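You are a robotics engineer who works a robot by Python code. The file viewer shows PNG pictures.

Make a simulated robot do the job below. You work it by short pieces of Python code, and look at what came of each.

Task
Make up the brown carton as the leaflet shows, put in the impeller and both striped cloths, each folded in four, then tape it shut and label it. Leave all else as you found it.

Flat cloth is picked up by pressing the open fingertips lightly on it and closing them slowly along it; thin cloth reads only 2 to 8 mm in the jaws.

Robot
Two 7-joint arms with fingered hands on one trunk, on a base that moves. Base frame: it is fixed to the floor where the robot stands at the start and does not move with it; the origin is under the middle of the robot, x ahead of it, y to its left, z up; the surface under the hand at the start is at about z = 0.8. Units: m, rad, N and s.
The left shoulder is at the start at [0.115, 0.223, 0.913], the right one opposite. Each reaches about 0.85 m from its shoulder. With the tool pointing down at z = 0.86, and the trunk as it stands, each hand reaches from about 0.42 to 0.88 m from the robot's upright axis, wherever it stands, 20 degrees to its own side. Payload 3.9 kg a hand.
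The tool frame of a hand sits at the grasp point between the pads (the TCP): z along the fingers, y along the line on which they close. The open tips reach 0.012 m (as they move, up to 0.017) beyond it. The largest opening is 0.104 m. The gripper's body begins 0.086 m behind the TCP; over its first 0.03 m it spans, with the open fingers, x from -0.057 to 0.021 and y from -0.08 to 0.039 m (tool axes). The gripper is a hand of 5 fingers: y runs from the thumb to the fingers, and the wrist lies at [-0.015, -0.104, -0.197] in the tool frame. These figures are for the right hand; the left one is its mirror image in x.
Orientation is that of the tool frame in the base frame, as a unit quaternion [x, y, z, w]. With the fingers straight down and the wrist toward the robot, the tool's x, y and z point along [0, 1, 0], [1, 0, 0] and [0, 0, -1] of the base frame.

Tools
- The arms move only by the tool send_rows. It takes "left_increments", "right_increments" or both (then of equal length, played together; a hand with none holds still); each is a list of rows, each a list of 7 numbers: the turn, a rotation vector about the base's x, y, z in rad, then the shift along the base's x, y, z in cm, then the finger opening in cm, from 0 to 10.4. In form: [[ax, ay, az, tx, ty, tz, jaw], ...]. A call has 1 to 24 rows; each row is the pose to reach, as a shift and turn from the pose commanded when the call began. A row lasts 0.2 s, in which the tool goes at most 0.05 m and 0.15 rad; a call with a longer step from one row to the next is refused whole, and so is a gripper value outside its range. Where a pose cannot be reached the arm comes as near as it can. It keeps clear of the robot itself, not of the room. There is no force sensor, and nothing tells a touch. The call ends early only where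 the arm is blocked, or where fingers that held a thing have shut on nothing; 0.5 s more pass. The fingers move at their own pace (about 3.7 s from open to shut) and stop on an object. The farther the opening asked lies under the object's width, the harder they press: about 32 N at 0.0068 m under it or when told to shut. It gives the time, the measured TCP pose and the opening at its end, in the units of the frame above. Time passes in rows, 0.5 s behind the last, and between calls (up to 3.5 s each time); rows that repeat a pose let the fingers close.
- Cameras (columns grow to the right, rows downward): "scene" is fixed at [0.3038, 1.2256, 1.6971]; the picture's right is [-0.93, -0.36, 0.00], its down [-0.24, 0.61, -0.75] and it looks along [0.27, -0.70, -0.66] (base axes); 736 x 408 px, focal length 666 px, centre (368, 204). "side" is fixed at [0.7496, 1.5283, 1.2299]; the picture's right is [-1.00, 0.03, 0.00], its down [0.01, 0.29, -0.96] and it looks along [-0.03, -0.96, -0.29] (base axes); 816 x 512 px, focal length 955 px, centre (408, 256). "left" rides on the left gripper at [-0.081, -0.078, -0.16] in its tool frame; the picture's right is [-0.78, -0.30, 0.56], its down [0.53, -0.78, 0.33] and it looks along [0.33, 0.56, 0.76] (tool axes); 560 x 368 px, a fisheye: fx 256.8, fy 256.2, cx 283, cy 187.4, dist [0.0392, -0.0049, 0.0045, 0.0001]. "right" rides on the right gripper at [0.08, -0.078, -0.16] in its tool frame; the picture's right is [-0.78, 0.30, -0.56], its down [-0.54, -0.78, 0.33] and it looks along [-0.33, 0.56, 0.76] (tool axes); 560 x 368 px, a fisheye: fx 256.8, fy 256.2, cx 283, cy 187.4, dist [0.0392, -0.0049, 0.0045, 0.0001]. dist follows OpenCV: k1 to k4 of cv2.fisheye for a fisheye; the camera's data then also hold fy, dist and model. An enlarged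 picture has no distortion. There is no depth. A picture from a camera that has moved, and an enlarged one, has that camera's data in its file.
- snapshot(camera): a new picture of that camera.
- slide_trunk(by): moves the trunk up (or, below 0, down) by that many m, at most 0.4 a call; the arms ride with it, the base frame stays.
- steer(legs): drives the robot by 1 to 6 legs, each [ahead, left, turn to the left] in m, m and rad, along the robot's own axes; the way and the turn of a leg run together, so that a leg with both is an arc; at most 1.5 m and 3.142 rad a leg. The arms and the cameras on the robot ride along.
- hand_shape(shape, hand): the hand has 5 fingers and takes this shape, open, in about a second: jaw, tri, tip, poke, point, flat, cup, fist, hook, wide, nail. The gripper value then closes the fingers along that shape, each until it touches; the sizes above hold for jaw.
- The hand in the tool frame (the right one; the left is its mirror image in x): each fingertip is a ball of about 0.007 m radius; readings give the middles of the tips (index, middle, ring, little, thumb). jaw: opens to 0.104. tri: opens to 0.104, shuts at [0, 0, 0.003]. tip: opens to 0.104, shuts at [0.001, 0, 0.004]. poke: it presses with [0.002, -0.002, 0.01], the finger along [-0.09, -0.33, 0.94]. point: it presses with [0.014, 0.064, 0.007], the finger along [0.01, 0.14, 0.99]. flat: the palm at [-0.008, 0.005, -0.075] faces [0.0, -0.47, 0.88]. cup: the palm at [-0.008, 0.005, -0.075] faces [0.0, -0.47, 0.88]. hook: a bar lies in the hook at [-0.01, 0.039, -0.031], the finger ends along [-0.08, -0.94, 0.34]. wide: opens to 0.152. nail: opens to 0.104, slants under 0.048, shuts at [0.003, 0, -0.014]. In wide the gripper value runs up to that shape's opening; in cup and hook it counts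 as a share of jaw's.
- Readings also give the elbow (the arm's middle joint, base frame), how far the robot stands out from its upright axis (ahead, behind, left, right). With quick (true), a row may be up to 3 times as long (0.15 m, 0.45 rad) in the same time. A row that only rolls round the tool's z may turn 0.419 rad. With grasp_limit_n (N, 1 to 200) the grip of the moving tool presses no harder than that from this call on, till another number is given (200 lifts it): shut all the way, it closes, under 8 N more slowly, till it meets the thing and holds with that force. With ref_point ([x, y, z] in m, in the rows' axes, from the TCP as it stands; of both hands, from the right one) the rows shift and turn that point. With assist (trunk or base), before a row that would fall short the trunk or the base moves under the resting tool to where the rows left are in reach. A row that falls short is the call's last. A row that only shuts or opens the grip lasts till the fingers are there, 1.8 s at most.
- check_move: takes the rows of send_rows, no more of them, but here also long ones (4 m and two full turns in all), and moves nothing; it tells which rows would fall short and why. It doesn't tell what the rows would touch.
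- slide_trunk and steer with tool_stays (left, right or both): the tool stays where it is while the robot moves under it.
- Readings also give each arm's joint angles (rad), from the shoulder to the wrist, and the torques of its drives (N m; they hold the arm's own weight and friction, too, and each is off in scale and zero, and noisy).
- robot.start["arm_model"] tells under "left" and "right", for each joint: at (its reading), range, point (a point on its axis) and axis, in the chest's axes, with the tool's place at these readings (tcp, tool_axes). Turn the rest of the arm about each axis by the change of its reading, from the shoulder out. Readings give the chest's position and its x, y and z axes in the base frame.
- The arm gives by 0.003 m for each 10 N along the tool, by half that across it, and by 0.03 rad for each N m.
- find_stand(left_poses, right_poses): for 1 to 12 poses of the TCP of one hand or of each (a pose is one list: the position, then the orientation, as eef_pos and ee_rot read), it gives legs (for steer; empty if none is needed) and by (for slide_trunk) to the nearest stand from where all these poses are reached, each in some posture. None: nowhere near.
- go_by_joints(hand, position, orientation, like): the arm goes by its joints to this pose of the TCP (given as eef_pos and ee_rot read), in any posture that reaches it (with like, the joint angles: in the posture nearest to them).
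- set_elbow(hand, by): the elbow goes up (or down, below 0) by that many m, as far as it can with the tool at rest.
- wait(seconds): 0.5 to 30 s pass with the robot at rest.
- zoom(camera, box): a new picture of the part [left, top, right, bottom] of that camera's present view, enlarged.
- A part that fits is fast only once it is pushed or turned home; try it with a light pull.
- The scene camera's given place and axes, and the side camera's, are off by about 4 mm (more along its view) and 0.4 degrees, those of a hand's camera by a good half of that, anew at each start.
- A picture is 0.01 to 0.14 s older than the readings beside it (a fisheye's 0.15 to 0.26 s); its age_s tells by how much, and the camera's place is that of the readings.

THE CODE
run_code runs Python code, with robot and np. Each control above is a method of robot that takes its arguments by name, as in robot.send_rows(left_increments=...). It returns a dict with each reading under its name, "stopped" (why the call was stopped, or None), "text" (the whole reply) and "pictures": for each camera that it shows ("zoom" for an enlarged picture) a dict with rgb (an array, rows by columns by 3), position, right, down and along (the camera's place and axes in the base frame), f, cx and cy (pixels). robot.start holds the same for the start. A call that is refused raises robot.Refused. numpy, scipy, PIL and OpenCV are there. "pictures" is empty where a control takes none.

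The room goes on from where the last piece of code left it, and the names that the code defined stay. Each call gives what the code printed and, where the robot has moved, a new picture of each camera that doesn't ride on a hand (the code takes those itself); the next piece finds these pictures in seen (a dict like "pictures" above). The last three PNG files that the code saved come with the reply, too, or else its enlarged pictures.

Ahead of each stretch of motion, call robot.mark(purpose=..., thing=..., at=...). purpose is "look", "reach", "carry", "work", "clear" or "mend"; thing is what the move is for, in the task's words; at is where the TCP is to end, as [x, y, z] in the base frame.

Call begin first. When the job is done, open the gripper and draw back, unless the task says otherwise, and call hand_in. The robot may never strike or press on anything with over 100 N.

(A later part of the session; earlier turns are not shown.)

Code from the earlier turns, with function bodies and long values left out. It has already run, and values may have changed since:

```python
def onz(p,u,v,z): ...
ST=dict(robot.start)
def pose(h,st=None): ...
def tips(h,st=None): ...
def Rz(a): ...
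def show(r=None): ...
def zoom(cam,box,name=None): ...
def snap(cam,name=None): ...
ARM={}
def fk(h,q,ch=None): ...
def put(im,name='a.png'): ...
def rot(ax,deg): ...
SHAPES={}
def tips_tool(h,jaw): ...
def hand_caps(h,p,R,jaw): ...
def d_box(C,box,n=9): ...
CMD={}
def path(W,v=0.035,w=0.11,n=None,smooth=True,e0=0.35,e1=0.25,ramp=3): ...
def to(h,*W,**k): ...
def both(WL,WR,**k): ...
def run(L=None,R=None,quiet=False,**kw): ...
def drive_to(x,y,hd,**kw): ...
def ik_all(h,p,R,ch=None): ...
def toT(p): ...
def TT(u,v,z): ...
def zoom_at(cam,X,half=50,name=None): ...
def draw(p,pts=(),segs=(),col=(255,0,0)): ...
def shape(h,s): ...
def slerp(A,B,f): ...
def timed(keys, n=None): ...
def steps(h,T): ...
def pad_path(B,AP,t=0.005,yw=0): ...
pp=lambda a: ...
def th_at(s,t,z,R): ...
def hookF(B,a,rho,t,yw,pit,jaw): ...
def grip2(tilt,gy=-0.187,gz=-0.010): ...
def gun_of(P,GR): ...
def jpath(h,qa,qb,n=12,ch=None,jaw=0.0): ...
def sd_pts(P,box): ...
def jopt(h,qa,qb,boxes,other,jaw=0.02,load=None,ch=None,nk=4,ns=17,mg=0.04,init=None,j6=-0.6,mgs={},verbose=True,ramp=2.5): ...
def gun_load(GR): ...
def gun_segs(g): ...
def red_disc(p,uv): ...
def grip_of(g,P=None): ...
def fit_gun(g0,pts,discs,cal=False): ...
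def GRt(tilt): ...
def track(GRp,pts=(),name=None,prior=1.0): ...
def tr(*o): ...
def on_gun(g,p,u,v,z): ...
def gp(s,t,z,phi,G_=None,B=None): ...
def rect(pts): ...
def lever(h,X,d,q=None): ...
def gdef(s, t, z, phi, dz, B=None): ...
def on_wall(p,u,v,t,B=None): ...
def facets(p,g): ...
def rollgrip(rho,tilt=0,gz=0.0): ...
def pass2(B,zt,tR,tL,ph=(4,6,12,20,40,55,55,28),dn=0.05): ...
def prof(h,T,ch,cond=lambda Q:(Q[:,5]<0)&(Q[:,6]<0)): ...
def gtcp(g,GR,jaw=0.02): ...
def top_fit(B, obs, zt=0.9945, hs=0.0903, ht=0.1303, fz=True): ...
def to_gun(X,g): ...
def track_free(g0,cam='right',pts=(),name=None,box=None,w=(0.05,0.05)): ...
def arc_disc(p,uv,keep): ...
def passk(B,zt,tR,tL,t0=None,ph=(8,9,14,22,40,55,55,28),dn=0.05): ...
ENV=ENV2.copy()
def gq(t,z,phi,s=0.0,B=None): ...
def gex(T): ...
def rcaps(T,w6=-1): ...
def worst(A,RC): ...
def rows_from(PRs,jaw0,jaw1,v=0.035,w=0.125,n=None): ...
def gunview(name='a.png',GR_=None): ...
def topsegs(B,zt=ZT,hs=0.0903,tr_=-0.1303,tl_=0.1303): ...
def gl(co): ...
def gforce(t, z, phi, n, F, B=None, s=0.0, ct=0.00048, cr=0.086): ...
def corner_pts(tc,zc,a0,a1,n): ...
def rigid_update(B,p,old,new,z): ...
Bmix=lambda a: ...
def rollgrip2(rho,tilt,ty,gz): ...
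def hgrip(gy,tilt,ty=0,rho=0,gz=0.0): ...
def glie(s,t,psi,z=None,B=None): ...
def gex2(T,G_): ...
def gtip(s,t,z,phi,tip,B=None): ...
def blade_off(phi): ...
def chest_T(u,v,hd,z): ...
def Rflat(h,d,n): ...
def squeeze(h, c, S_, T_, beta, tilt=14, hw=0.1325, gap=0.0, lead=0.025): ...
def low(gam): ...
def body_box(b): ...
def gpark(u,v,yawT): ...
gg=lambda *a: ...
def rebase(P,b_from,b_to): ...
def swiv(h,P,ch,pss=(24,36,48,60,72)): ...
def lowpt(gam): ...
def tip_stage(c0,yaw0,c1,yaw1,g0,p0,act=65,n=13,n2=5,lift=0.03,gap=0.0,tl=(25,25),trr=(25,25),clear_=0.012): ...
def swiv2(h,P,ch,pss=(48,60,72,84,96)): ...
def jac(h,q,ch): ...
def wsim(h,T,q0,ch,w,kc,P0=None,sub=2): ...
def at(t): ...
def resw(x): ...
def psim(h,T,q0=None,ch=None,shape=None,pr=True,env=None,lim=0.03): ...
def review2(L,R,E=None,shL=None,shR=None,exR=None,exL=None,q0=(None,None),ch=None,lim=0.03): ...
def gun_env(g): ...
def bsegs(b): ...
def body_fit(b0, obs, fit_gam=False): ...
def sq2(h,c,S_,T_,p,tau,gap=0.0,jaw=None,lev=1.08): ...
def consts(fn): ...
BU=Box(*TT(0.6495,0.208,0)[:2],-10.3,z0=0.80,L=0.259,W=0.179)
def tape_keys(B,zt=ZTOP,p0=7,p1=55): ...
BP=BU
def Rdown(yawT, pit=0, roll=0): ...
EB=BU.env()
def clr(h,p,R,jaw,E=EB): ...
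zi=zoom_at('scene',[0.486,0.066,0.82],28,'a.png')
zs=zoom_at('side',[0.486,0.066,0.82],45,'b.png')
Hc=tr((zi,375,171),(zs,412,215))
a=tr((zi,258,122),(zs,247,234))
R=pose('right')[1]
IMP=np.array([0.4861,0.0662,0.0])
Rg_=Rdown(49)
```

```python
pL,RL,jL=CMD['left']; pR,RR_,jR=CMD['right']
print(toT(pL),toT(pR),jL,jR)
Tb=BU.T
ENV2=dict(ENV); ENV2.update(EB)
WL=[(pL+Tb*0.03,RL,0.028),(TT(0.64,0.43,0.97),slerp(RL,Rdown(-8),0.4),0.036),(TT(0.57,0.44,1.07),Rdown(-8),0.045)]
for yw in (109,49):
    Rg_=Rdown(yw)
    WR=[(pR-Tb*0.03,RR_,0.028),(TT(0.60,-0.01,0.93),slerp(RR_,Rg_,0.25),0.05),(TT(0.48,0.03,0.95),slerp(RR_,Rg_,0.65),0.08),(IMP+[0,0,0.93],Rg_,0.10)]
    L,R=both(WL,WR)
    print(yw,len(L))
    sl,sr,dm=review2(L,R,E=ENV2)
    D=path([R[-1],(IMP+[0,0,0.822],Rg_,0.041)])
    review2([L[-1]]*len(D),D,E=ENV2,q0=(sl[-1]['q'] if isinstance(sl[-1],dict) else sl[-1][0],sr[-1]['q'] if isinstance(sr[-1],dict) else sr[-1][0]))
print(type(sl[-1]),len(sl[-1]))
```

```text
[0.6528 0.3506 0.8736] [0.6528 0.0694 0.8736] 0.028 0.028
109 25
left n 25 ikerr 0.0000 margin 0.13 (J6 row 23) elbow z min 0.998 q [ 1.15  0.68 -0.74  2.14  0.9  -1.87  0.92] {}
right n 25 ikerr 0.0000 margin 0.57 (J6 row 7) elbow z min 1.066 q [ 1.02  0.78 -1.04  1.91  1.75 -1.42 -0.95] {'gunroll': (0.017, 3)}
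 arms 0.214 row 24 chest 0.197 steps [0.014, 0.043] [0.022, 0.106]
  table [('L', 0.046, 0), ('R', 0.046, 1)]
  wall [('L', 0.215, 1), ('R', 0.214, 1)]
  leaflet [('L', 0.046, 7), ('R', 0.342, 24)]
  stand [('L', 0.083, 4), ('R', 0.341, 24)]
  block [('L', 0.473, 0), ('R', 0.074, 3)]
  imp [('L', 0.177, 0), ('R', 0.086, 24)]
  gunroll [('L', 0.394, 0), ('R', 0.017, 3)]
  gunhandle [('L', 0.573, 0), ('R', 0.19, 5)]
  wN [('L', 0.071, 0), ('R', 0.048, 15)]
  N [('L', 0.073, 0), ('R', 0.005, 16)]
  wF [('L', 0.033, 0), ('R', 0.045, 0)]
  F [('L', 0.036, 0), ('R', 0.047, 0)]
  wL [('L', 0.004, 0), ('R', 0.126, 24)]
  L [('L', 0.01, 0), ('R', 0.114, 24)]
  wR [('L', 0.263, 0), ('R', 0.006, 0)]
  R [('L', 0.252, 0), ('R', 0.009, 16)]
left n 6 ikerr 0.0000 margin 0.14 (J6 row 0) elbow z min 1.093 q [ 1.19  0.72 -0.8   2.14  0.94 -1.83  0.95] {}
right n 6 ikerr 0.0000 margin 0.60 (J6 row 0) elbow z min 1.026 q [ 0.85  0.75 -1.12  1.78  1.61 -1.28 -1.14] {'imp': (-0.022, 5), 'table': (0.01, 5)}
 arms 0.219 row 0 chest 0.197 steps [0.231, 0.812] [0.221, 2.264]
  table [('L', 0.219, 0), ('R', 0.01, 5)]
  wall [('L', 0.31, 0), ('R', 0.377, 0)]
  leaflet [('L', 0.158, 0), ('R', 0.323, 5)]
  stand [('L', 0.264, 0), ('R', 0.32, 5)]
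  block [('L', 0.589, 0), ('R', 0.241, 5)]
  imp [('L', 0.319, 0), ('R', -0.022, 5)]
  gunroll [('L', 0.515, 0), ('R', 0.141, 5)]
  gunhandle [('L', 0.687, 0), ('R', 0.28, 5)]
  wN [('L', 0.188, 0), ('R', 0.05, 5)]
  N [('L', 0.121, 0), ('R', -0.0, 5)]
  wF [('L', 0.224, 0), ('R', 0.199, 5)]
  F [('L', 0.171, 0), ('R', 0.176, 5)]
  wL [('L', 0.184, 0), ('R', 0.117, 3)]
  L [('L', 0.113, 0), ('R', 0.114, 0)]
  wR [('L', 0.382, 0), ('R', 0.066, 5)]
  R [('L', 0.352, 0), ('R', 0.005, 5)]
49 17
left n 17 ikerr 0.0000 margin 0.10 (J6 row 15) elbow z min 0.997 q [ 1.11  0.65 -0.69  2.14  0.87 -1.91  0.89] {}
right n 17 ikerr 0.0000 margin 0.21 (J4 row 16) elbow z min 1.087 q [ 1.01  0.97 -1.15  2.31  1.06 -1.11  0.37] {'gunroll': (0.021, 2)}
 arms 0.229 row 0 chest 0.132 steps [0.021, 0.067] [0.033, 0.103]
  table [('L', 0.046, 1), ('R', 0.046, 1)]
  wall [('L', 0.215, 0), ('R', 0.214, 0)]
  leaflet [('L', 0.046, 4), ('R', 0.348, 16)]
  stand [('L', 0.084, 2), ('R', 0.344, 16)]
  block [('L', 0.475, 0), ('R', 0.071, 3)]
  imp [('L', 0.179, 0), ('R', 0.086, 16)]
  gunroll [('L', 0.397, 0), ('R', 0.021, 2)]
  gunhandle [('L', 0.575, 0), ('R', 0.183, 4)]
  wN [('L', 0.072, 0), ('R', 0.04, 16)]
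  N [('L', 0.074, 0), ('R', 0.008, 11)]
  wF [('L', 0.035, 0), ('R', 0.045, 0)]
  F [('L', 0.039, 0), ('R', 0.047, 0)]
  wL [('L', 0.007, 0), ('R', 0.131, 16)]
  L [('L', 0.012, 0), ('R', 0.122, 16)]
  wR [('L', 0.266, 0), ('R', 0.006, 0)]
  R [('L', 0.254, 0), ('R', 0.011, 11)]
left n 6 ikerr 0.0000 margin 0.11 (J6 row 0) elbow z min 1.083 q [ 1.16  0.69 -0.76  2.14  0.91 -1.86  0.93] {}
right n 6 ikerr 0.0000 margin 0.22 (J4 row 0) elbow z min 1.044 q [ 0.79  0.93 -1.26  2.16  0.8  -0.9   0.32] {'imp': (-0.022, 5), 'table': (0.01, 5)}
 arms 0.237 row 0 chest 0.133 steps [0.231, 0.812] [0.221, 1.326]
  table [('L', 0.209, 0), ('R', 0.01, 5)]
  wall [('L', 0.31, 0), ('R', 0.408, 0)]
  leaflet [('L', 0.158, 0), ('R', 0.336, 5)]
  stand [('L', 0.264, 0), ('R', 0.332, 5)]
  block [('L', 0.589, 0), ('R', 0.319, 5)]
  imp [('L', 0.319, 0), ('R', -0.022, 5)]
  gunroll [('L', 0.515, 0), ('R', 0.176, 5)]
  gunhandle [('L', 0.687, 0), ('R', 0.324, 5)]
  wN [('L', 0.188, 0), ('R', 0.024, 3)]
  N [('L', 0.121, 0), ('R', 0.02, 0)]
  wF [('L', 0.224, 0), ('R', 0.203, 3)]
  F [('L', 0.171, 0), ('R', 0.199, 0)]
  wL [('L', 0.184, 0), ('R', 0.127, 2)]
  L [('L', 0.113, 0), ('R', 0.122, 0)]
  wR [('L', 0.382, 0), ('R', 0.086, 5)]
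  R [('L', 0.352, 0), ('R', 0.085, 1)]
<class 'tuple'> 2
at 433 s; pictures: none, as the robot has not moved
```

```python
Rg_=Rdown(49)
WL=[(pL+Tb*0.028+[0,0,0.005],RL,0.028),(TT(0.645,0.42,0.97),slerp(RL,Rdown(-8,10),0.45),0.036),(TT(0.61,0.43,1.06),Rdown(-8,10),0.045)]
WR=[(pR-Tb*0.025+[0,0,0.008],RR_,0.028),(TT(0.61,0.0,0.94),slerp(RR_,Rg_,0.25),0.045),(TT(0.47,0.01,0.965),slerp(RR_,Rg_,0.65),0.07),(TT(0.452,0.160,0.925),Rg_,0.09)]
L,R=both(WL,WR,n=18)
def rv(L,R,E,**k):
    import io,contextlib
    b=io.StringIO()
    with contextlib.redirect_stdout(b): o=review2(L,R,E=E,**k)
    ls=b.getvalue().split('\n'); print('\n'.join(ls[:3]))
    out=[]
    for l in ls[3:]:
        if not l.strip(): continue
        nm,rest=l.strip().split(' ',1)
        try:
            for h,d,r in eval(rest):
                if d<0.035: out.append('%s:%s %.3f@%d'%(nm,h,d,r))
        except Exception: out.append(l)
    print('  near:',', '.join(out)); return o
sl,sr,dm=rv(L,R,ENV2)
robot.mark(purpose='reach',thing='impeller',at=[float(x) for x in IMP+[0,0,0.82]])
r=run(L,R)
shape('right','tip')
show()
pr=snap('right','a.png')
```

```text
Traceback (most recent call last):
  File "code283", line 14, in review2
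    sl=psim('left',L,q0[0],ch,shL,lim=lim) if L else [(None,now_caps('left',shL))]*n
       ~~~~^^^^^^^^^^^^^^^^^^^^^^^^^^^^^^^
  File "code283", line 4, in psim
    ch=ch or chest_of(); Q=wsim(h,T,ST[h+'_joint angles'] if q0 is None else q0,ch,np.ones(7),KC); rg=ARM[h]['rg']; out=[]; w={}
                           ~~~~^^^^^^^^^^^^^^^^^^^^^^^^^^^^^^^^^^^^^^^^^^^^^^^^^^^^^^^^^^^^^^^^^^
  File "code282", line 5, in wsim
    q=np.array(q0,float); rg=ARM[h]['rg']; Wi=1/np.array(w,float); out=[]; prev=P0 or fk(h,q,ch)[:2]
                                                                                      ~~^^^^^^^^
  File "code14", line 21, in fk
    Q=rv(a['ax'][i],q[i]-a['at'][i]); t=t+R@(a['pt'][i]-Q@a['pt'][i]); R=R@Q
TypeError: rv() missing 1 required positional argument: 'E'
at 433 s; pictures: none, as the robot has not moved
```

```python
revw=rv
def rv(ax,a):
    x,y,z=ax; c,s=np.cos(a),np.sin(a); C=1-c
    return np.array([[c+x*x*C,x*y*C-z*s,x*z*C+y*s],[y*x*C+z*s,c+y*y*C,y*z*C-x*s],[z*x*C-y*s,z*y*C+x*s,c+z*z*C]])
import types
def allnames(c):
    s=set(c.co_names)
    for k in c.co_consts:
        if isinstance(k,types.CodeType): s|=allnames(k)
    return s
USERS={n:allnames(v.__code__) for n,v in list(globals().items()) if isinstance(v,types.FunctionType)}
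print([n for n,s in USERS.items() if 'rv' in s])
print([np.linalg.norm(a) for a in ARM['right']['ax']])
for h in ('left','right'): print(fk(h,ST[h+'_joint angles'])[0]-pose(h)[0])
used=set().union(*USERS.values()); 
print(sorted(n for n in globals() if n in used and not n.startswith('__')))
print(sorted(USERS))
```

```text
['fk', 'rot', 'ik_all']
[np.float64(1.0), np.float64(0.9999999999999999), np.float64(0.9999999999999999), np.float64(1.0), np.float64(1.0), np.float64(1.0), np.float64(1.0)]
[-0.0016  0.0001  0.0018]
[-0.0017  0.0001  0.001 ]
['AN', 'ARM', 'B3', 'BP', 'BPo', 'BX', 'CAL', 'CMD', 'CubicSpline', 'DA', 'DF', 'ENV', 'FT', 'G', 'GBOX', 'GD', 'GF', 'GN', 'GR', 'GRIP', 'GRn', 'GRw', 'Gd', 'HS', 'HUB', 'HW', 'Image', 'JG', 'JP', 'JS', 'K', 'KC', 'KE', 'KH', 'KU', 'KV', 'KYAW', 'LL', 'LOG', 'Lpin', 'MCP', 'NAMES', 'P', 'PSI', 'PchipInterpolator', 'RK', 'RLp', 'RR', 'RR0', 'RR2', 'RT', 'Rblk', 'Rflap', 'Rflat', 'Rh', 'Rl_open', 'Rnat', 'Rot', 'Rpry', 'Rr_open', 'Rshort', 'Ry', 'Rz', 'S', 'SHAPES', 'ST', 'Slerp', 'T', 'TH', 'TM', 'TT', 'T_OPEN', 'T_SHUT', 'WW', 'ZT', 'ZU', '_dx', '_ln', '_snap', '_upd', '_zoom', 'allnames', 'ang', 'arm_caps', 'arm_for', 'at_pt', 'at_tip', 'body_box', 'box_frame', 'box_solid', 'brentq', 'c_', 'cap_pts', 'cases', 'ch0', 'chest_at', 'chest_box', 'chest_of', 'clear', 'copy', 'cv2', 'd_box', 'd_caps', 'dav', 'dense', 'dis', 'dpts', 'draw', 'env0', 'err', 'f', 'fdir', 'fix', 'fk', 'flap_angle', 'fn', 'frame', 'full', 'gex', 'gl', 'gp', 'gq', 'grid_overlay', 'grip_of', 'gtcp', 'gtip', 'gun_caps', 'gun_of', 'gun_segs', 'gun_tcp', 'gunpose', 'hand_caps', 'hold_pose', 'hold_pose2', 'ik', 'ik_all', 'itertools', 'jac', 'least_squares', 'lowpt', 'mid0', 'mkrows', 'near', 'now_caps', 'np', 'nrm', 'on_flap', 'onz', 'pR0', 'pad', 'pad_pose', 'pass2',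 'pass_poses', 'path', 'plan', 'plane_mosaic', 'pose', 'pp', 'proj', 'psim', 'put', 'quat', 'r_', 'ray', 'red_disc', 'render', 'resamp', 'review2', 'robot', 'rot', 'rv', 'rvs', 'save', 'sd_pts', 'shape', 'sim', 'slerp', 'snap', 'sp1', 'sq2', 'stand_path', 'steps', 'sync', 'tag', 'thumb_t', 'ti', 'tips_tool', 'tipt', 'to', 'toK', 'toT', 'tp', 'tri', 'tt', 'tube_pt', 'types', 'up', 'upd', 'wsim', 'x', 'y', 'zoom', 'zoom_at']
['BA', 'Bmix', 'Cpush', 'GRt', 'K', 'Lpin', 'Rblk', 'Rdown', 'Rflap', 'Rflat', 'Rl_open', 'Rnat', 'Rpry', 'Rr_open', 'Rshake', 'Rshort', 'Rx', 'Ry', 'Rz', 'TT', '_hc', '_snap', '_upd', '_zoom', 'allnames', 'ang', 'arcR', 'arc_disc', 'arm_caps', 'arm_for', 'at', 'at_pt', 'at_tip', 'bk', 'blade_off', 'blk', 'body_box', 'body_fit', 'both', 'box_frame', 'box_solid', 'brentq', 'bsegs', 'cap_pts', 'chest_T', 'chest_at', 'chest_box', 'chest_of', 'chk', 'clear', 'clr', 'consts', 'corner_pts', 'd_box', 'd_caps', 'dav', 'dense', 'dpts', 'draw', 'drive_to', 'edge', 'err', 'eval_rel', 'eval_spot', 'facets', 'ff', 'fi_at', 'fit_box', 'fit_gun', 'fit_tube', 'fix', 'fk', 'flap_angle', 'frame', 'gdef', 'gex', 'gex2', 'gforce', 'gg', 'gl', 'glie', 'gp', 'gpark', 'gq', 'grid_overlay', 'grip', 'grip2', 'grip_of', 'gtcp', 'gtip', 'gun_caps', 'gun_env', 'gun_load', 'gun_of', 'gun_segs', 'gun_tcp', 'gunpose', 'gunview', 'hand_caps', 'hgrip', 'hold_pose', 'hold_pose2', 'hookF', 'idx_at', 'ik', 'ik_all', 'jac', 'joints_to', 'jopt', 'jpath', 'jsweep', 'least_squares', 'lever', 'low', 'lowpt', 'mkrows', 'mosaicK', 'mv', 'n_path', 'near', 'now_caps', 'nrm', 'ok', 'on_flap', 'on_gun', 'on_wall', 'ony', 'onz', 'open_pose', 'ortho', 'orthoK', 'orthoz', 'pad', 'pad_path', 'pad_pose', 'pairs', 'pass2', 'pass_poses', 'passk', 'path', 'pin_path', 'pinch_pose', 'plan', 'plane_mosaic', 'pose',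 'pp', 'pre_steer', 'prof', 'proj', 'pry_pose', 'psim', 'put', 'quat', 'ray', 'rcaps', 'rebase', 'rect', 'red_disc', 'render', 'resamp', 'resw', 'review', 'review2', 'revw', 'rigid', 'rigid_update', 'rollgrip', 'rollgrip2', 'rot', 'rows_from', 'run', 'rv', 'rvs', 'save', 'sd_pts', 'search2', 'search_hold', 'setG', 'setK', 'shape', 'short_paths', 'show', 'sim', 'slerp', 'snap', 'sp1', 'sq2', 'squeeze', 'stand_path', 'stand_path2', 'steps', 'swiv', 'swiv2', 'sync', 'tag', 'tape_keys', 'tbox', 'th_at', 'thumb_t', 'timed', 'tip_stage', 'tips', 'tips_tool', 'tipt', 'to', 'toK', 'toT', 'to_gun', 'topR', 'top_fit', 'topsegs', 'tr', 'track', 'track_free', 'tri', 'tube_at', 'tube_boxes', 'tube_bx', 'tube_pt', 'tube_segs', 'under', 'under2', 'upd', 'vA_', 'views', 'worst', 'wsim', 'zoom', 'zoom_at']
at 433 s; pictures: none, as the robot has not moved
```

```python
def rv(ax,a):
    x,y,z=ax; n=(x*x+y*y+z*z)**.5; x,y,z=x/n,y/n,z/n; c,s=np.cos(a),np.sin(a); C=1-c
    return np.array([[c+x*x*C,x*y*C-z*s,x*z*C+y*s],[y*x*C+z*s,c+y*y*C,y*z*C-x*s],[z*x*C-y*s,z*y*C+x*s,c+z*z*C]])
s=ik_all('right',IMP+[0,0,0.828],Rdown(49)); Qs,ms,el,ps=s; k=np.where(Qs[:,5]<0)[0]; j=k[np.argmax(ms[k])]; print(len(k),np.round(Qs[j],2))
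assert np.allclose(Rdown(49),Rg_)
sl,sr,dm=revw(L,R,ENV2)
robot.mark(purpose='reach',thing='impeller',at=[float(x) for x in IMP+[0,0,0.82]])
r=run(L,R)
shape('right','tip')
show()
pr=snap('right','a.png')
```

```text
19 [ 0.09  0.26 -0.23  2.17  0.62 -1.57 -0.42]
left n 18 ikerr 0.0000 margin 0.25 (J6 row 8) elbow z min 0.999 q [ 1.03  0.64 -0.72  2.13  0.66 -1.73  0.84] {}
right n 18 ikerr 0.0000 margin 0.18 (J4 row 17) elbow z min 1.089 q [ 0.98  1.01 -1.15  2.33  1.05 -1.09  0.36] {}
 arms 0.229 row 0 chest 0.124 steps [0.018, 0.068] [0.032, 0.099]
  near: gunroll:R 0.033@2, N:R 0.022@12, wL:L 0.007@0, L:L 0.012@0, wR:R 0.005@0, R:R 0.009@0
left p [0.6873 0.2901 1.061 ] err mm [-0.3 -0.1  1. ] deg [-0.1  0.2 -0.1] w 0.044 q [0.979, 0.578, -0.63, 2.129, 0.611, -1.792, 0.778]
right p [0.4756 0.0615 0.9258] err mm [-0.1  1.5  0.8] deg [ 0.3 -0.   0.3] w 0.0896 q [1.025, 1.026, -1.197, 2.337, 1.054, -1.061, 0.372]
None [[-0.0006, 0.0574, 0.0035], [-0.0095, -0.0025, -0.0456], [-0.0246, -0.0071, -0.0502], [-0.0377, -0.008, -0.057], [0.0001, -0.0597, 0.0025]] 0.0972
t 438.3 stopped None
left [0.6874, 0.2903, 1.0608] [0.817, 0.57, 0.048, 0.07] w 0.044 q [0.979, 0.578, -0.63, 2.129, 0.611, -1.791, 0.778] el [0.526, 0.581, 1.043]
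right [0.4756, 0.0613, 0.9258] [0.446, 0.895, 0.002, -0.001] w 0.0972 q [1.023, 1.026, -1.197, 2.337, 1.054, -1.061, 0.372] el [0.214, -0.252, 1.098]
base [0.1775, 0.2705, -0.274] chest [0.1544, 0.2767, 1.1929] [0.9633, -0.2669, -0.0279] trunk [-0.307, 0.084] [0.55, 0.36, 0.47, 0.56]
at 439 s; pictures: scene, side, a.png
```

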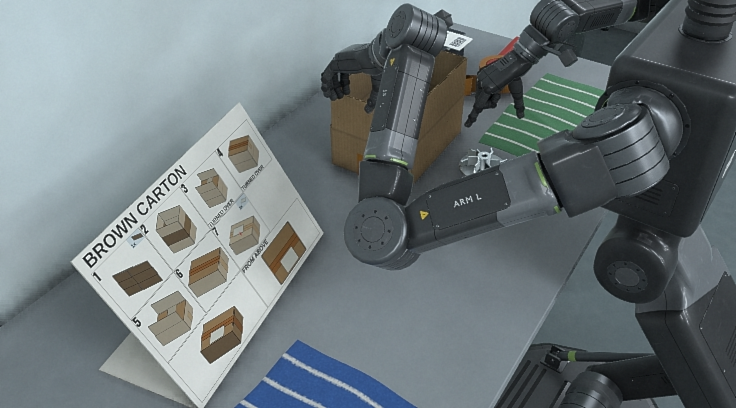

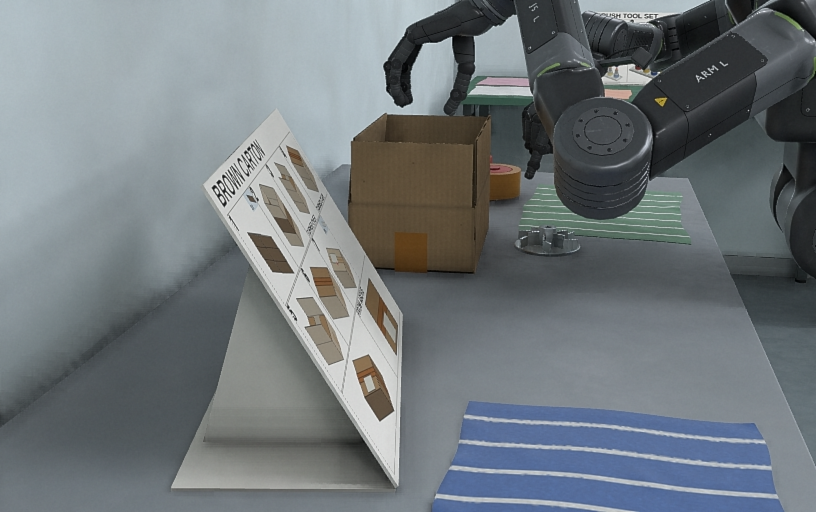

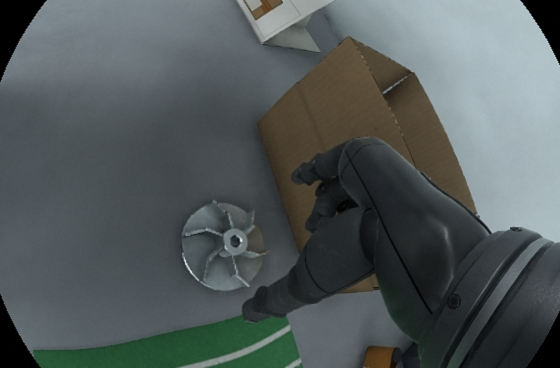

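```python
zz=zoom_at('right',IMP+[0,0,0.825],50)
segs=[]
for a in (49,229):
    d=TT(np.cos(np.radians(a)),np.sin(np.radians(a)),0); segs.append((IMP+d*0.014+[0,0,0.826],IMP+d*0.04+[0,0,0.826]))
cir=[IMP+[0.014*np.cos(a),0.014*np.sin(a),0.833] for a in np.linspace(0,6.283,13)]
put(draw(zz,[IMP+[0,0,0.833]],segs+list(zip(cir[:-1],cir[1:]))),'a.png'); print(CMD['right'][2])
```

```text
0.104
at 442 s; pictures: a.png
```

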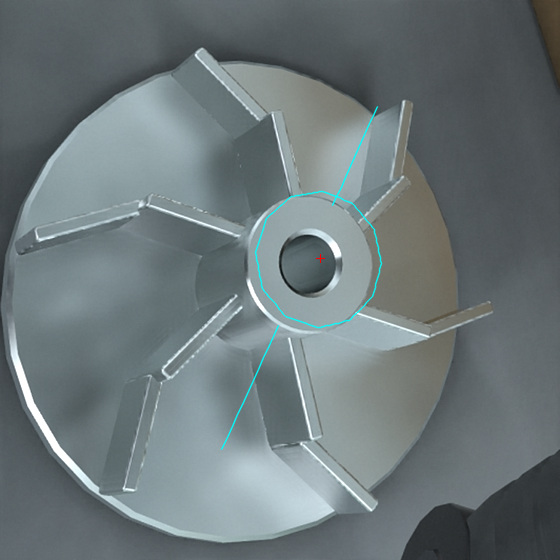

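```python
Hh=onz(zz,310.5,262,0.833); print(Hh-IMP)
Hm=0.7*Hh+0.3*(IMP+[0,0,0.833]); Hm[2]=0
Rg_=Rdown(48)
p0=CMD['right'][0]
R=timed([(0,CMD['right']),(8,(Hm+[0,0,0.875],Rg_,0.055)),(11,(Hm+[0,0,0.848],Rg_,0.042)),(14,(Hm+[0,0,0.829],Rg_,0.042)),(15,(Hm+[0,0,0.827],Rg_,0.042))])
print(len(R),steps('right',R))
r=run(None,R)
print(tips('right'))
pr=snap('right'); zz=zoom_at('right',Hm+[0,0,0.83],70,'a.png')
```

```text
[-0.0023  0.0001  0.833 ]
15 (np.float64(0.01), np.float64(0.003))
left p [0.6875 0.2903 1.0608] err mm [-0.1  0.1  0.8] deg [0.  0.3 0.1] w 0.044 q [0.979, 0.578, -0.63, 2.129, 0.611, -1.791, 0.778]
right p [0.4846 0.0671 0.8277] err mm [0.1 0.8 0.7] deg [0.4 0.2 0.3] w 0.0396 q [0.824, 0.951, -1.288, 2.178, 0.799, -0.897, 0.361]
[[0.5073 0.0836 0.8234]
 [0.4869 0.0567 0.8747]
 [0.4936 0.0421 0.8841]
 [0.5001 0.0334 0.8882]
 [0.4612 0.0499 0.8246]]
at 447 s; pictures: scene, side, a.png
```

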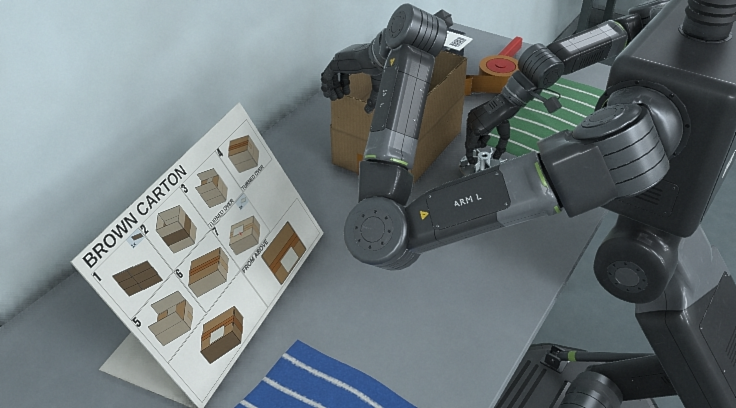

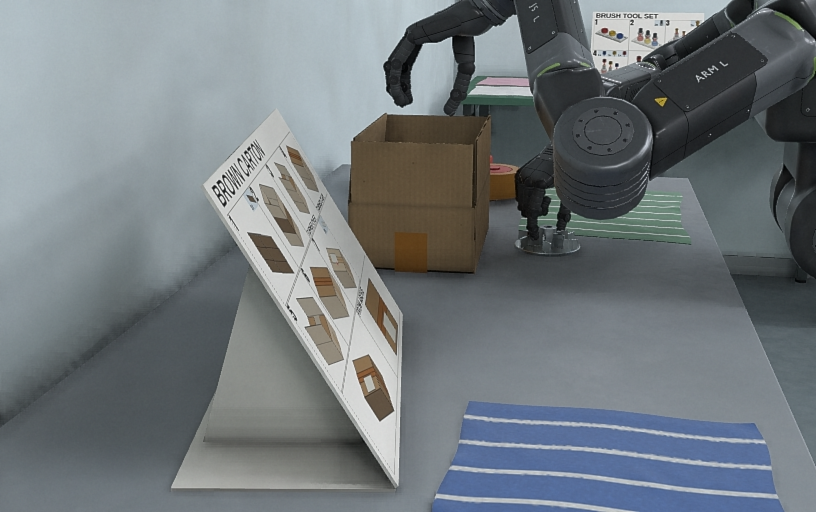

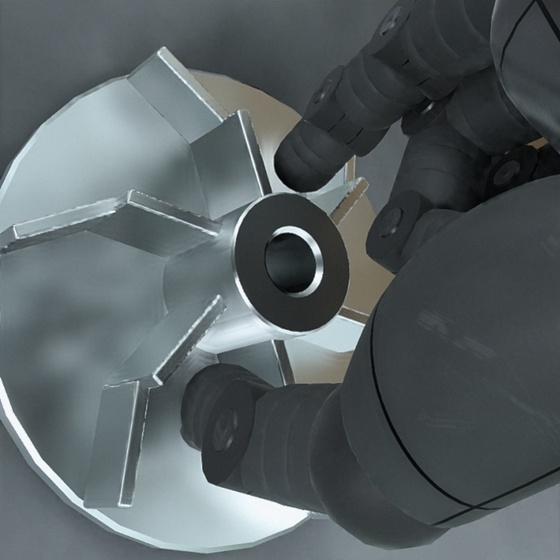

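```python
Rp_=Rdown(95); jc=0.016
Pin=BU.P(0.019,0.057,0.0)
W=[(Hm+[0,0,0.827],Rg_,jc),(Hm+[0,0,0.86],Rg_,jc),(TT(0.468,0.175,0.96),Rdown(72),jc),(TT(0.50,0.195,1.045),Rdown(88),jc),(TT(0.60,0.24,1.055),Rp_,jc),(Pin+[0,0,1.03],Rp_,jc),(Pin+[0,0,0.96],Rp_,jc)]
Tc=path(W,v=0.03)
def imp_caps(P):
    c=P[0]+[0,0,-0.02]
    return [(c+[0.045*np.cos(a),0.045*np.sin(a),0],c+[0.045*np.cos(a+0.52),0.045*np.sin(a+0.52),0],0.008) for a in np.arange(0,6.28,0.52)]
E_={k:v for k,v in ENV2.items() if k!='imp'}
sl,sr,dm=revw(None,Tc,E_,exR=[imp_caps(P) for P in Tc])
robot.mark(purpose='carry',thing='impeller',at=[float(x) for x in Pin+[0,0,0.834]])
r=run(None,[(Hm+[0,0,0.827],Rg_,jc)]+path(W[:2],n=3),grasp_limit_n=20)
print(tips('right'))
zz=zoom_at('side',Hm+[0,0,0.84],50,'a.png')
```

```text
right n 20 ikerr 0.0000 margin 0.28 (J4 row 2) elbow z min 1.054 q [ 1.37  0.21 -1.18  0.93  1.75 -1.38 -1.08] {'table': (0.026, 0), 'imp': (-0.007, 0)}
 arms 0.098 row 15 chest 0.133 steps None [0.029, 0.107]
  table [('L', 0.17, 0), ('R', 0.009, 0)]
  near: wN:R 0.032@0, N:R 0.024@8, F:R 0.016@18, L:R 0.017@19
left p [0.6875 0.2903 1.0607] err mm [-0.1  0.1  0.7] deg [0.  0.3 0.1] w 0.044 q [0.983, 0.578, -0.628, 2.129, 0.611, -1.794, 0.778]
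right p [0.4847 0.0672 0.8609] err mm [0.2 0.9 0.9] deg [0.4 0.2 0.3] w 0.0212 q [0.904, 0.97, -1.278, 2.239, 0.871, -0.958, 0.384]
[[0.4963 0.0776 0.8574]
 [0.4872 0.0582 0.9163]
 [0.4945 0.0427 0.9247]
 [0.5007 0.0341 0.9291]
 [0.4698 0.0557 0.8573]]
at 449 s; pictures: scene, side, a.png
```

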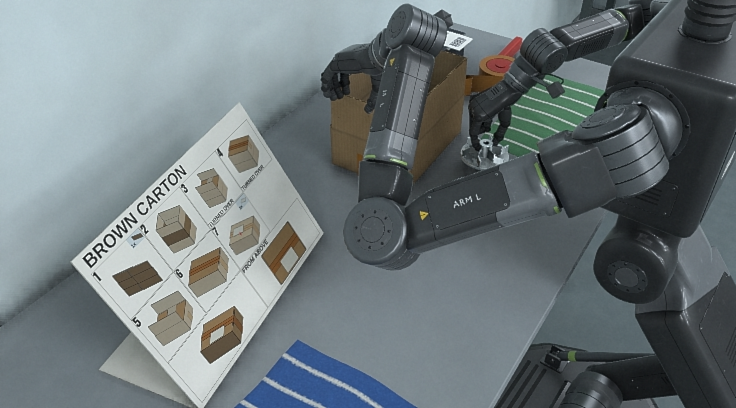

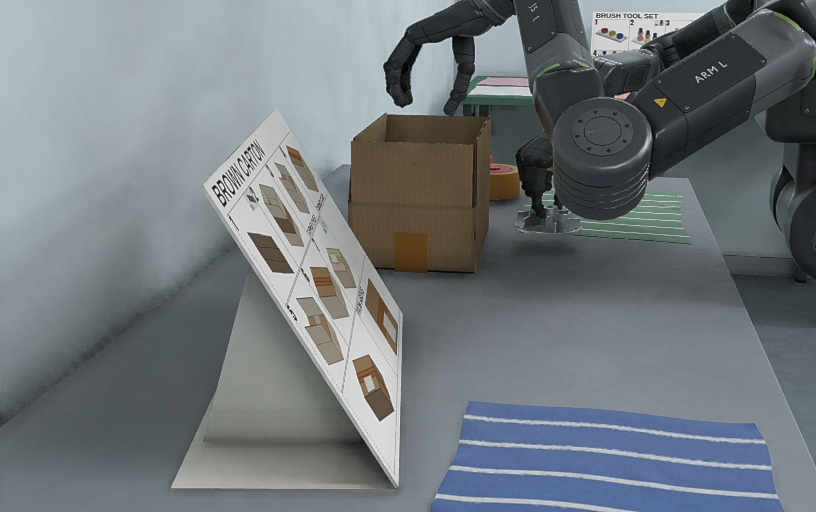

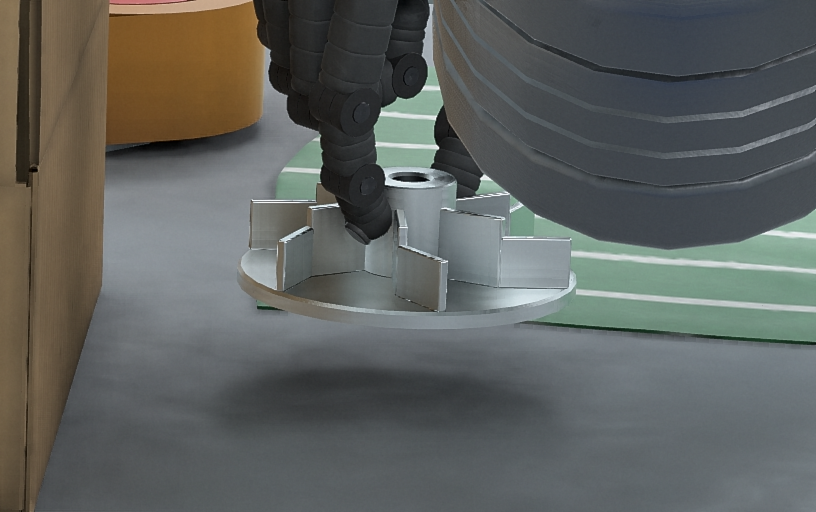

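```python
Tc=path(W[1:-1]+[(Pin+[0,0,0.93],Rp_,jc)],v=0.03)
sl,sr,dm=revw(None,Tc,E_,exR=[imp_caps(P) for P in Tc])
r=run(None,Tc)
pr=snap('right'); put(draw(pr,[],BU.segs((1,))),'a.png')
zc=zoom('scene',[320,5,520,195]); put(draw(zc,[],BU.segs((1,))),'b.png')
```

```text
right n 20 ikerr 0.0000 margin 0.28 (J4 row 0) elbow z min 1.071 q [ 1.33  0.21 -1.2   0.92  1.74 -1.34 -1.12] {'imp': (0.024, 0)}
 arms 0.098 row 14 chest 0.134 steps None [0.029, 0.107]
  table [('L', 0.17, 0), ('R', 0.04, 0)]
  near: wN:R 0.034@0, N:R 0.025@7, wF:R 0.018@19, F:R 0.015@19, wL:R 0.021@19, L:R 0.015@19
left p [0.688  0.2912 1.0605] err mm [0.4 1.  0.5] deg [-0.   0.4  0.1] w 0.044 q [0.981, 0.578, -0.628, 2.135, 0.611, -1.796, 0.78]
right p [0.708  0.1182 0.9308] err mm [0.2 0.7 0.8] deg [ 0.1  0.3 -0. ] w 0.0196 q [1.332, 0.222, -1.213, 0.941, 1.758, -1.337, -1.103]
at 454 s; pictures: scene, side, a.png, b.png
```

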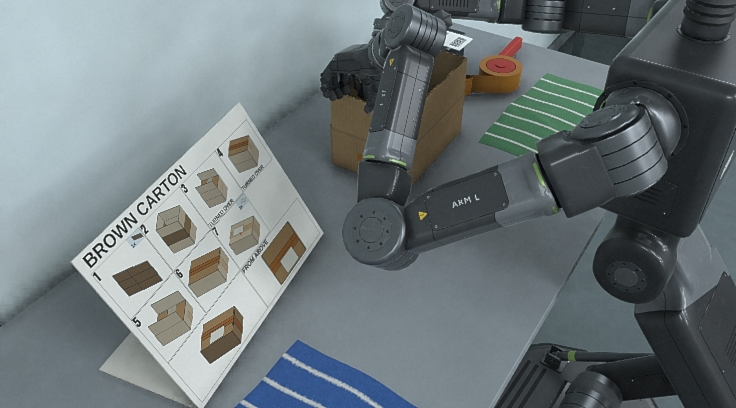

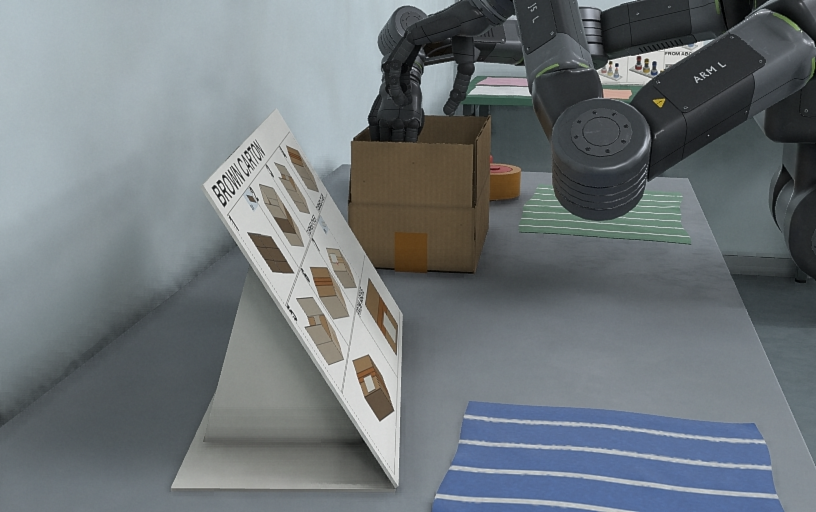

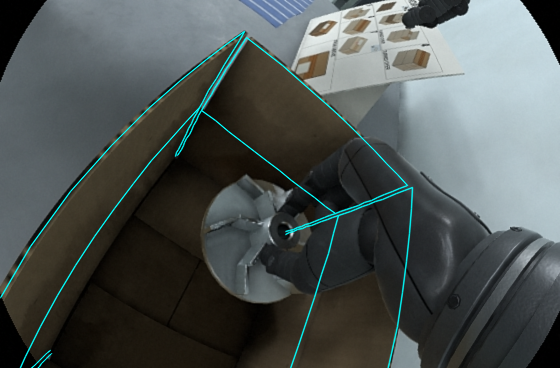

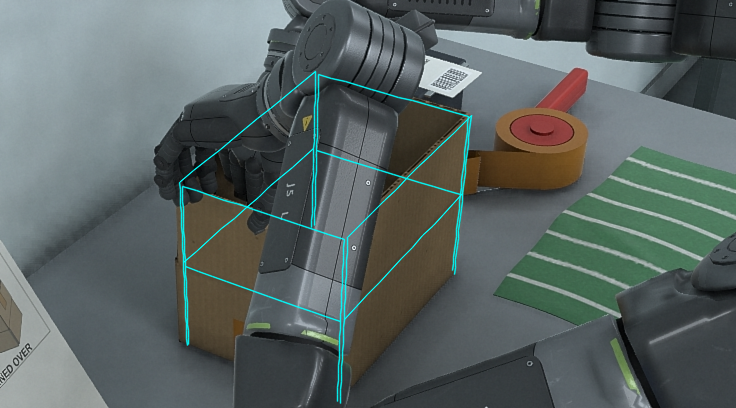

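```python
Pin=BU.P(0.018,0.058,0.0)
Td=to('right',(Pin+[0,0,0.8345],Rp_,jc),v=0.022)
r=run(None,Td)
robot.mark(purpose='clear',thing='impeller',at=[float(x) for x in Pin+[0,0,1.04]])
Tu=[(Pin+[0,0,0.8345],Rp_,0.038)]+path([(Pin+[0,0,0.8345],Rp_,0.038),(Pin+[0,0,0.90],Rp_,0.038),(BU.P(0.012,0.05,0.985),Rp_,0.045)],v=0.03)
r=run(None,Tu)
pr=snap('right','a.png')
```

```text
left p [0.6879 0.2912 1.0606] err mm [0.3 1.  0.6] deg [-0.   0.4  0.1] w 0.044 q [0.981, 0.578, -0.628, 2.135, 0.611, -1.796, 0.78]
right p [0.7068 0.1192 0.8362] err mm [-0.2  0.5  1.7] deg [ 0.2  0.2 -0. ] w 0.0196 q [1.192, 0.161, -1.21, 0.792, 1.703, -1.244, -1.265]
left p [0.688  0.2912 1.0605] err mm [0.4 1.  0.5] deg [-0.   0.4  0.1] w 0.044 q [0.979, 0.578, -0.628, 2.133, 0.611, -1.794, 0.78]
right p [0.6989 0.1128 0.9861] err mm [-0.7  0.9  1.1] deg [ 0.1  0.2 -0. ] w 0.0432 q [1.403, 0.269, -1.189, 1.03, 1.784, -1.401, -1.014]
at 459 s; pictures: scene, side, a.png
```

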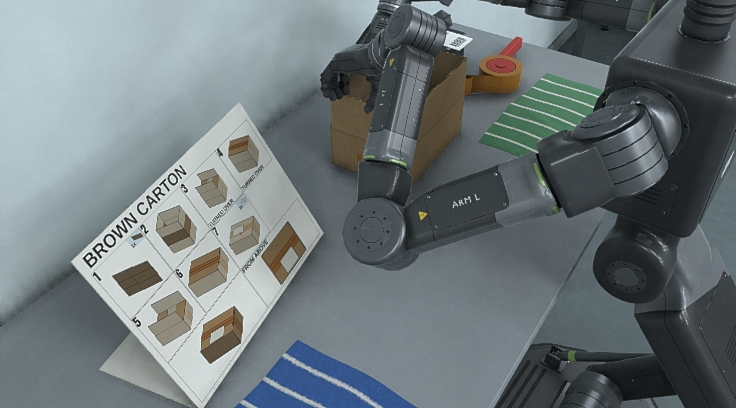

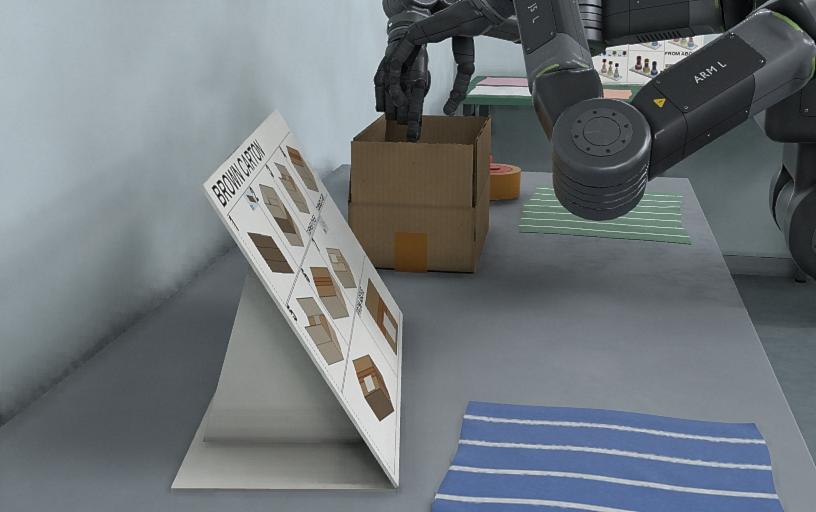

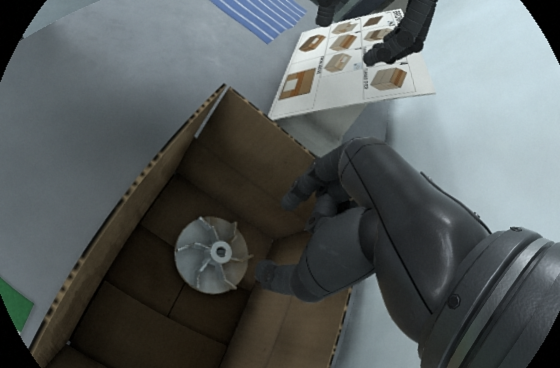

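```python
zg=zoom('scene',[465,60,625,175],'a.png'); zg2=zoom('side',[505,170,705,260],'b.png'); zb=zoom('side',[420,385,800,512],'c.png')
```

```text
at 459 s; pictures: a.png, b.png, c.png
```

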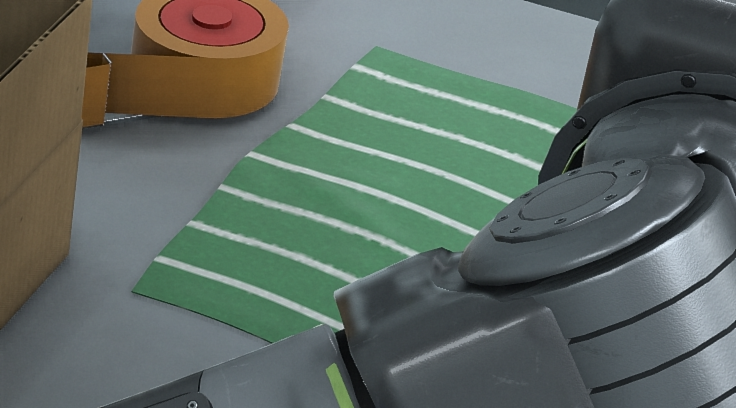

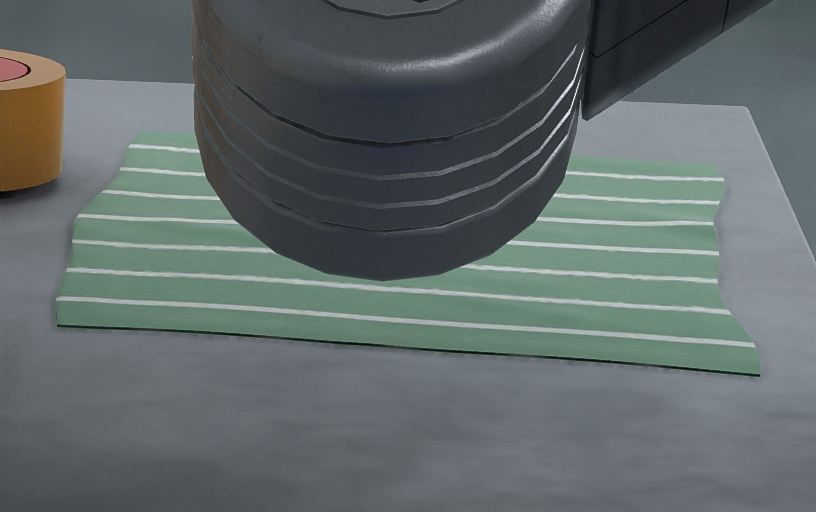

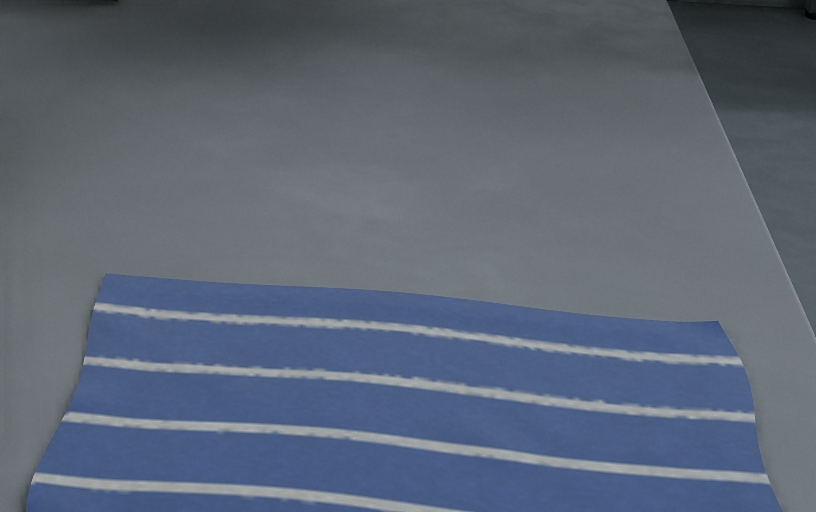

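```python
ENV.pop('imp',None); ENV2=dict(ENV); ENV2.update(EB)
Rr0=Rdown(0,0)
WRa=[(BU.P(0.0,0.03,1.04),Rdown(80),0.06),(TT(0.64,0.16,1.06),Rdown(0,5),0.10)]
Ra=to('right',*WRa); sl,sr,dm=revw(None,Ra,ENV2)
qR=sr[-1][0]; qL=ST['left_joint angles']
def fold_keys(uf,un,v,yaw=0,p_end=35):
    w=uf-un
    return [(TT(uf,v,0.811),Rdown(yaw,0),0.0),(TT(uf-0.03,v,0.87),Rdown(yaw,0),0.0),(TT(uf-w*0.45,v,0.925),Rdown(yaw,p_end*0.4),0),(TT(un+0.03,v,0.875),Rdown(yaw,p_end*0.9),0),(TT(un,v,0.82),Rdown(yaw,p_end),0)]
for ub in (-0.12,-0.17,-0.22):
  for cz in (1.192,1.08):
    ch=chest_T(ub,-0.08,0,cz); print('---',ub,cz)
    pl0,Rl0=fk('left',qL,ch)[:2]; pr0,Rr0=fk('right',qR,ch)[:2]
    kl=fold_keys(0.485,0.235,0.045); kr=fold_keys(0.475,0.225,-0.22)
    L=path([(pl0,Rl0,0.05),(TT(0.485,0.045,0.86),Rdown(0),0.05),(kl[0][0],kl[0][1],0.05)],n=12)+path(kl,n=16)
    R=path([(pr0,Rr0,0.05),(TT(0.475,-0.22,0.86),Rdown(0),0.05),(kr[0][0],kr[0][1],0.05)],n=12)+path(kr,n=16)
    R+=path([R[-1],(TT(0.24,-0.2,0.88),Rdown(10,15),0.04),(TT(0.29,-0.05,0.88),Rdown(70),0.05),(TT(0.295,0.08,0.812),Rdown(90),0.05),(TT(0.295,-0.07,0.95),Rdown(90),0.0),(TT(0.29,-0.24,0.82),Rdown(90,20),0.0),(TT(0.29,-0.24,0.812),Rdown(90,0),0.0),(TT(0.29,-0.2,1.05),Rdown(90,0),0.0)],n=50)
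    L+=path([L[-1],(TT(0.25,0.08,0.88),Rdown(0,20),0.04),(TT(0.33,0.28,1.0),Rdown(0,10),0.04)],n=14)
    revw(L,R,ENV2,q0=(qL,qR),ch=ch)
```

```text
right n 18 ikerr 0.0000 margin 0.52 (J6 row 17) elbow z min 1.140 q [ 1.51  0.64 -1.28  1.86  0.91 -1.49  1.1 ] {}
 arms 0.098 row 17 chest 0.206 steps None [0.021, 0.109]
  table [('L', 0.169, 0), ('R', 0.183, 0)]
  near: F:R 0.032@0
--- -0.12 1.192
left n 78 ikerr 0.0000 margin 0.03 (J4 row 33) elbow z min 0.934 q [ 0.57  1.4  -0.51  2.15  0.93 -1.05  0.78] {'table': (-0.0, 11)}
right n 78 ikerr 0.0000 margin 0.06 (J4 row 32) elbow z min 0.993 q [ 1.49  0.85 -1.26  1.84  1.93 -1.28 -0.6 ] {'gunroll': (-0.012, 11), 'table': (-0.0, 11)}
 arms 0.065 row 26 chest 0.040 steps [0.429, 0.093] [0.52, 1.607]
  near: table:L -0.000@11, table:R -0.000@11, gunroll:R -0.012@11, wN:L 0.013@9, N:L 0.013@8, wR:L 0.018@9, R:L 0.018@8
--- -0.12 1.08
left n 78 ikerr 0.0000 margin -0.21 (J4 row 31) elbow z min 0.849 q [ 0.86  1.41 -0.27  2.2   1.22 -1.37  0.68] {'table': (-0.0, 11)}
right n 78 ikerr 0.0000 margin -0.23 (J4 row 31) elbow z min 0.916 q [ 1.68  0.77 -0.95  1.83  2.   -1.56 -0.39] {'gunroll': (-0.012, 10), 'table': (-0.0, 11)}
 arms 0.065 row 26 chest 0.001 steps [0.453, 0.129] [0.519, 1.606]
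  near: table:L -0.000@11, table:R -0.000@11, gunroll:R -0.012@10, wN:L 0.013@9, N:L 0.013@7, wR:L 0.018@9, R:L 0.018@7
--- -0.17 1.192
left n 78 ikerr 0.0000 margin 0.19 (J4 row 33) elbow z min 0.927 q [ 0.69  1.18 -0.52  1.98  0.89 -1.17  0.62] {'table': (-0.0, 11)}
right n 78 ikerr 0.0000 margin 0.20 (J4 row 31) elbow z min 0.997 q [ 1.48  0.74 -1.22  1.62  1.91 -1.35 -0.71] {'gunroll': (-0.012, 11), 'table': (-0.0, 11)}
 arms 0.065 row 26 chest 0.085 steps [0.457, 0.093] [0.543, 1.606]
  near: table:L -0.000@11, table:R -0.000@11, gunroll:R -0.012@11, wN:L 0.013@9, N:L 0.013@8, wR:L 0.018@9, R:L 0.018@8
--- -0.17 1.08
left n 78 ikerr 0.0000 margin -0.07 (J4 row 30) elbow z min 0.846 q [ 1.05  1.21 -0.43  2.04  1.1  -1.46  0.59] {'table': (-0.0, 11)}
right n 78 ikerr 0.0000 margin -0.09 (J4 row 30) elbow z min 0.927 q [ 1.69  0.69 -0.99  1.63  1.96 -1.6  -0.51] {'gunroll': (-0.012, 10), 'table': (-0.0, 11)}
 arms 0.065 row 26 chest 0.049 steps [0.479, 0.129] [0.541, 1.605]
  near: table:L -0.000@11, table:R -0.000@11, gunroll:R -0.012@10, wN:L 0.013@9, N:L 0.016@8, wR:L 0.018@9, R:L 0.019@8
--- -0.22 1.192
left n 78 ikerr 0.0000 margin 0.24 (J6 row 0) elbow z min 0.921 q [ 0.81  1.02 -0.55  1.78  0.85 -1.21  0.5 ] {'table': (-0.0, 11)}
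right n 78 ikerr 0.0000 margin 0.23 (J2 row 49) elbow z min 0.999 q [ 1.48  0.62 -1.18  1.37  1.88 -1.42 -0.83] {'gunroll': (-0.012, 11), 'table': (-0.0, 11)}
 arms 0.065 row 26 chest 0.133 steps [0.488, 0.093] [0.57, 1.606]
  near: table:L -0.000@11, table:R -0.000@11, gunroll:R -0.012@11, wN:L 0.013@9, N:L 0.014@8, wR:L 0.018@9, R:L 0.018@8
--- -0.22 1.08
left n 78 ikerr 0.0000 margin 0.09 (J4 row 30) elbow z min 0.842 q [ 1.16  1.06 -0.5   1.86  1.01 -1.48  0.5 ] {'table': (-0.0, 11)}
right n 78 ikerr 0.0000 margin 0.06 (J4 row 30) elbow z min 0.933 q [ 1.72  0.59 -1.01  1.4   1.91 -1.64 -0.65] {'gunroll': (-0.012, 11), 'table': (-0.0, 11)}
 arms 0.065 row 26 chest 0.098 steps [0.508, 0.129] [0.567, 1.605]
  near: table:L -0.000@11, table:R -0.000@11, gunroll:R -0.012@11, wN:L 0.013@9, N:L 0.014@8, wR:L 0.018@9, R:L 0.018@8
at 459 s; pictures: none, as the robot has not moved
```

```python
robot.mark(purpose='reach',thing='green striped cloth',at=[float(x) for x in TT(0.475,-0.245,0.811)])
r=run(None,Ra)
shape('right','jaw')
b=TT(-0.18,-0.09,0); drive_to(b[0],b[1],-12.3)
show(); print(toT(pose('left')[0]),toT(pose('right')[0]))
pl=snap('left','a.png'); pr=snap('right','b.png')
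```

```text
left p [0.6878 0.2905 1.0607] err mm [0.2 0.3 0.7] deg [-0.   0.4  0.1] w 0.044 q [0.981, 0.578, -0.628, 2.131, 0.611, -1.794, 0.78]
right p [0.6587 0.0203 1.061 ] err mm [-0.7  0.3  1. ] deg [0.1 0.  0. ] w 0.0952 q [1.539, 0.646, -1.309, 1.869, 0.927, -1.48, 1.115]
None [[0.0059, 0.0591, 0.0028], [-0.0115, 0.0543, 0.0043], [-0.0279, 0.0523, 0.0013], [-0.0426, 0.0477, -0.0129], [-0.0002, -0.0594, 0.002]] 0.1016
base [-0.1929, -0.0554, -0.208] None
t 467.0 stopped None
left [0.3116, -0.0081, 1.0617] [0.8, 0.593, 0.053, 0.069] w 0.044 q [0.979, 0.579, -0.628, 2.133, 0.609, -1.791, 0.778] el [0.135, 0.274, 1.0421]
right [0.2986, -0.2797, 1.0614] [0.759, 0.65, 0.03, 0.033] w 0.0992 q [1.539, 0.642, -1.311, 1.864, 0.925, -1.478, 1.114] el [0.003, -0.512, 1.18]
base [-0.1929, -0.0554, -0.208] chest [-0.22, -0.0537, 1.1921] [0.9773, -0.2102, -0.0273] trunk [-0.307, 0.085] [0.61, 0.36, 0.47, 0.48]
[0.3062 0.0585 1.0617] [ 0.3513 -0.2097  1.0614]
at 467 s; pictures: scene, side, a.png, b.png
```

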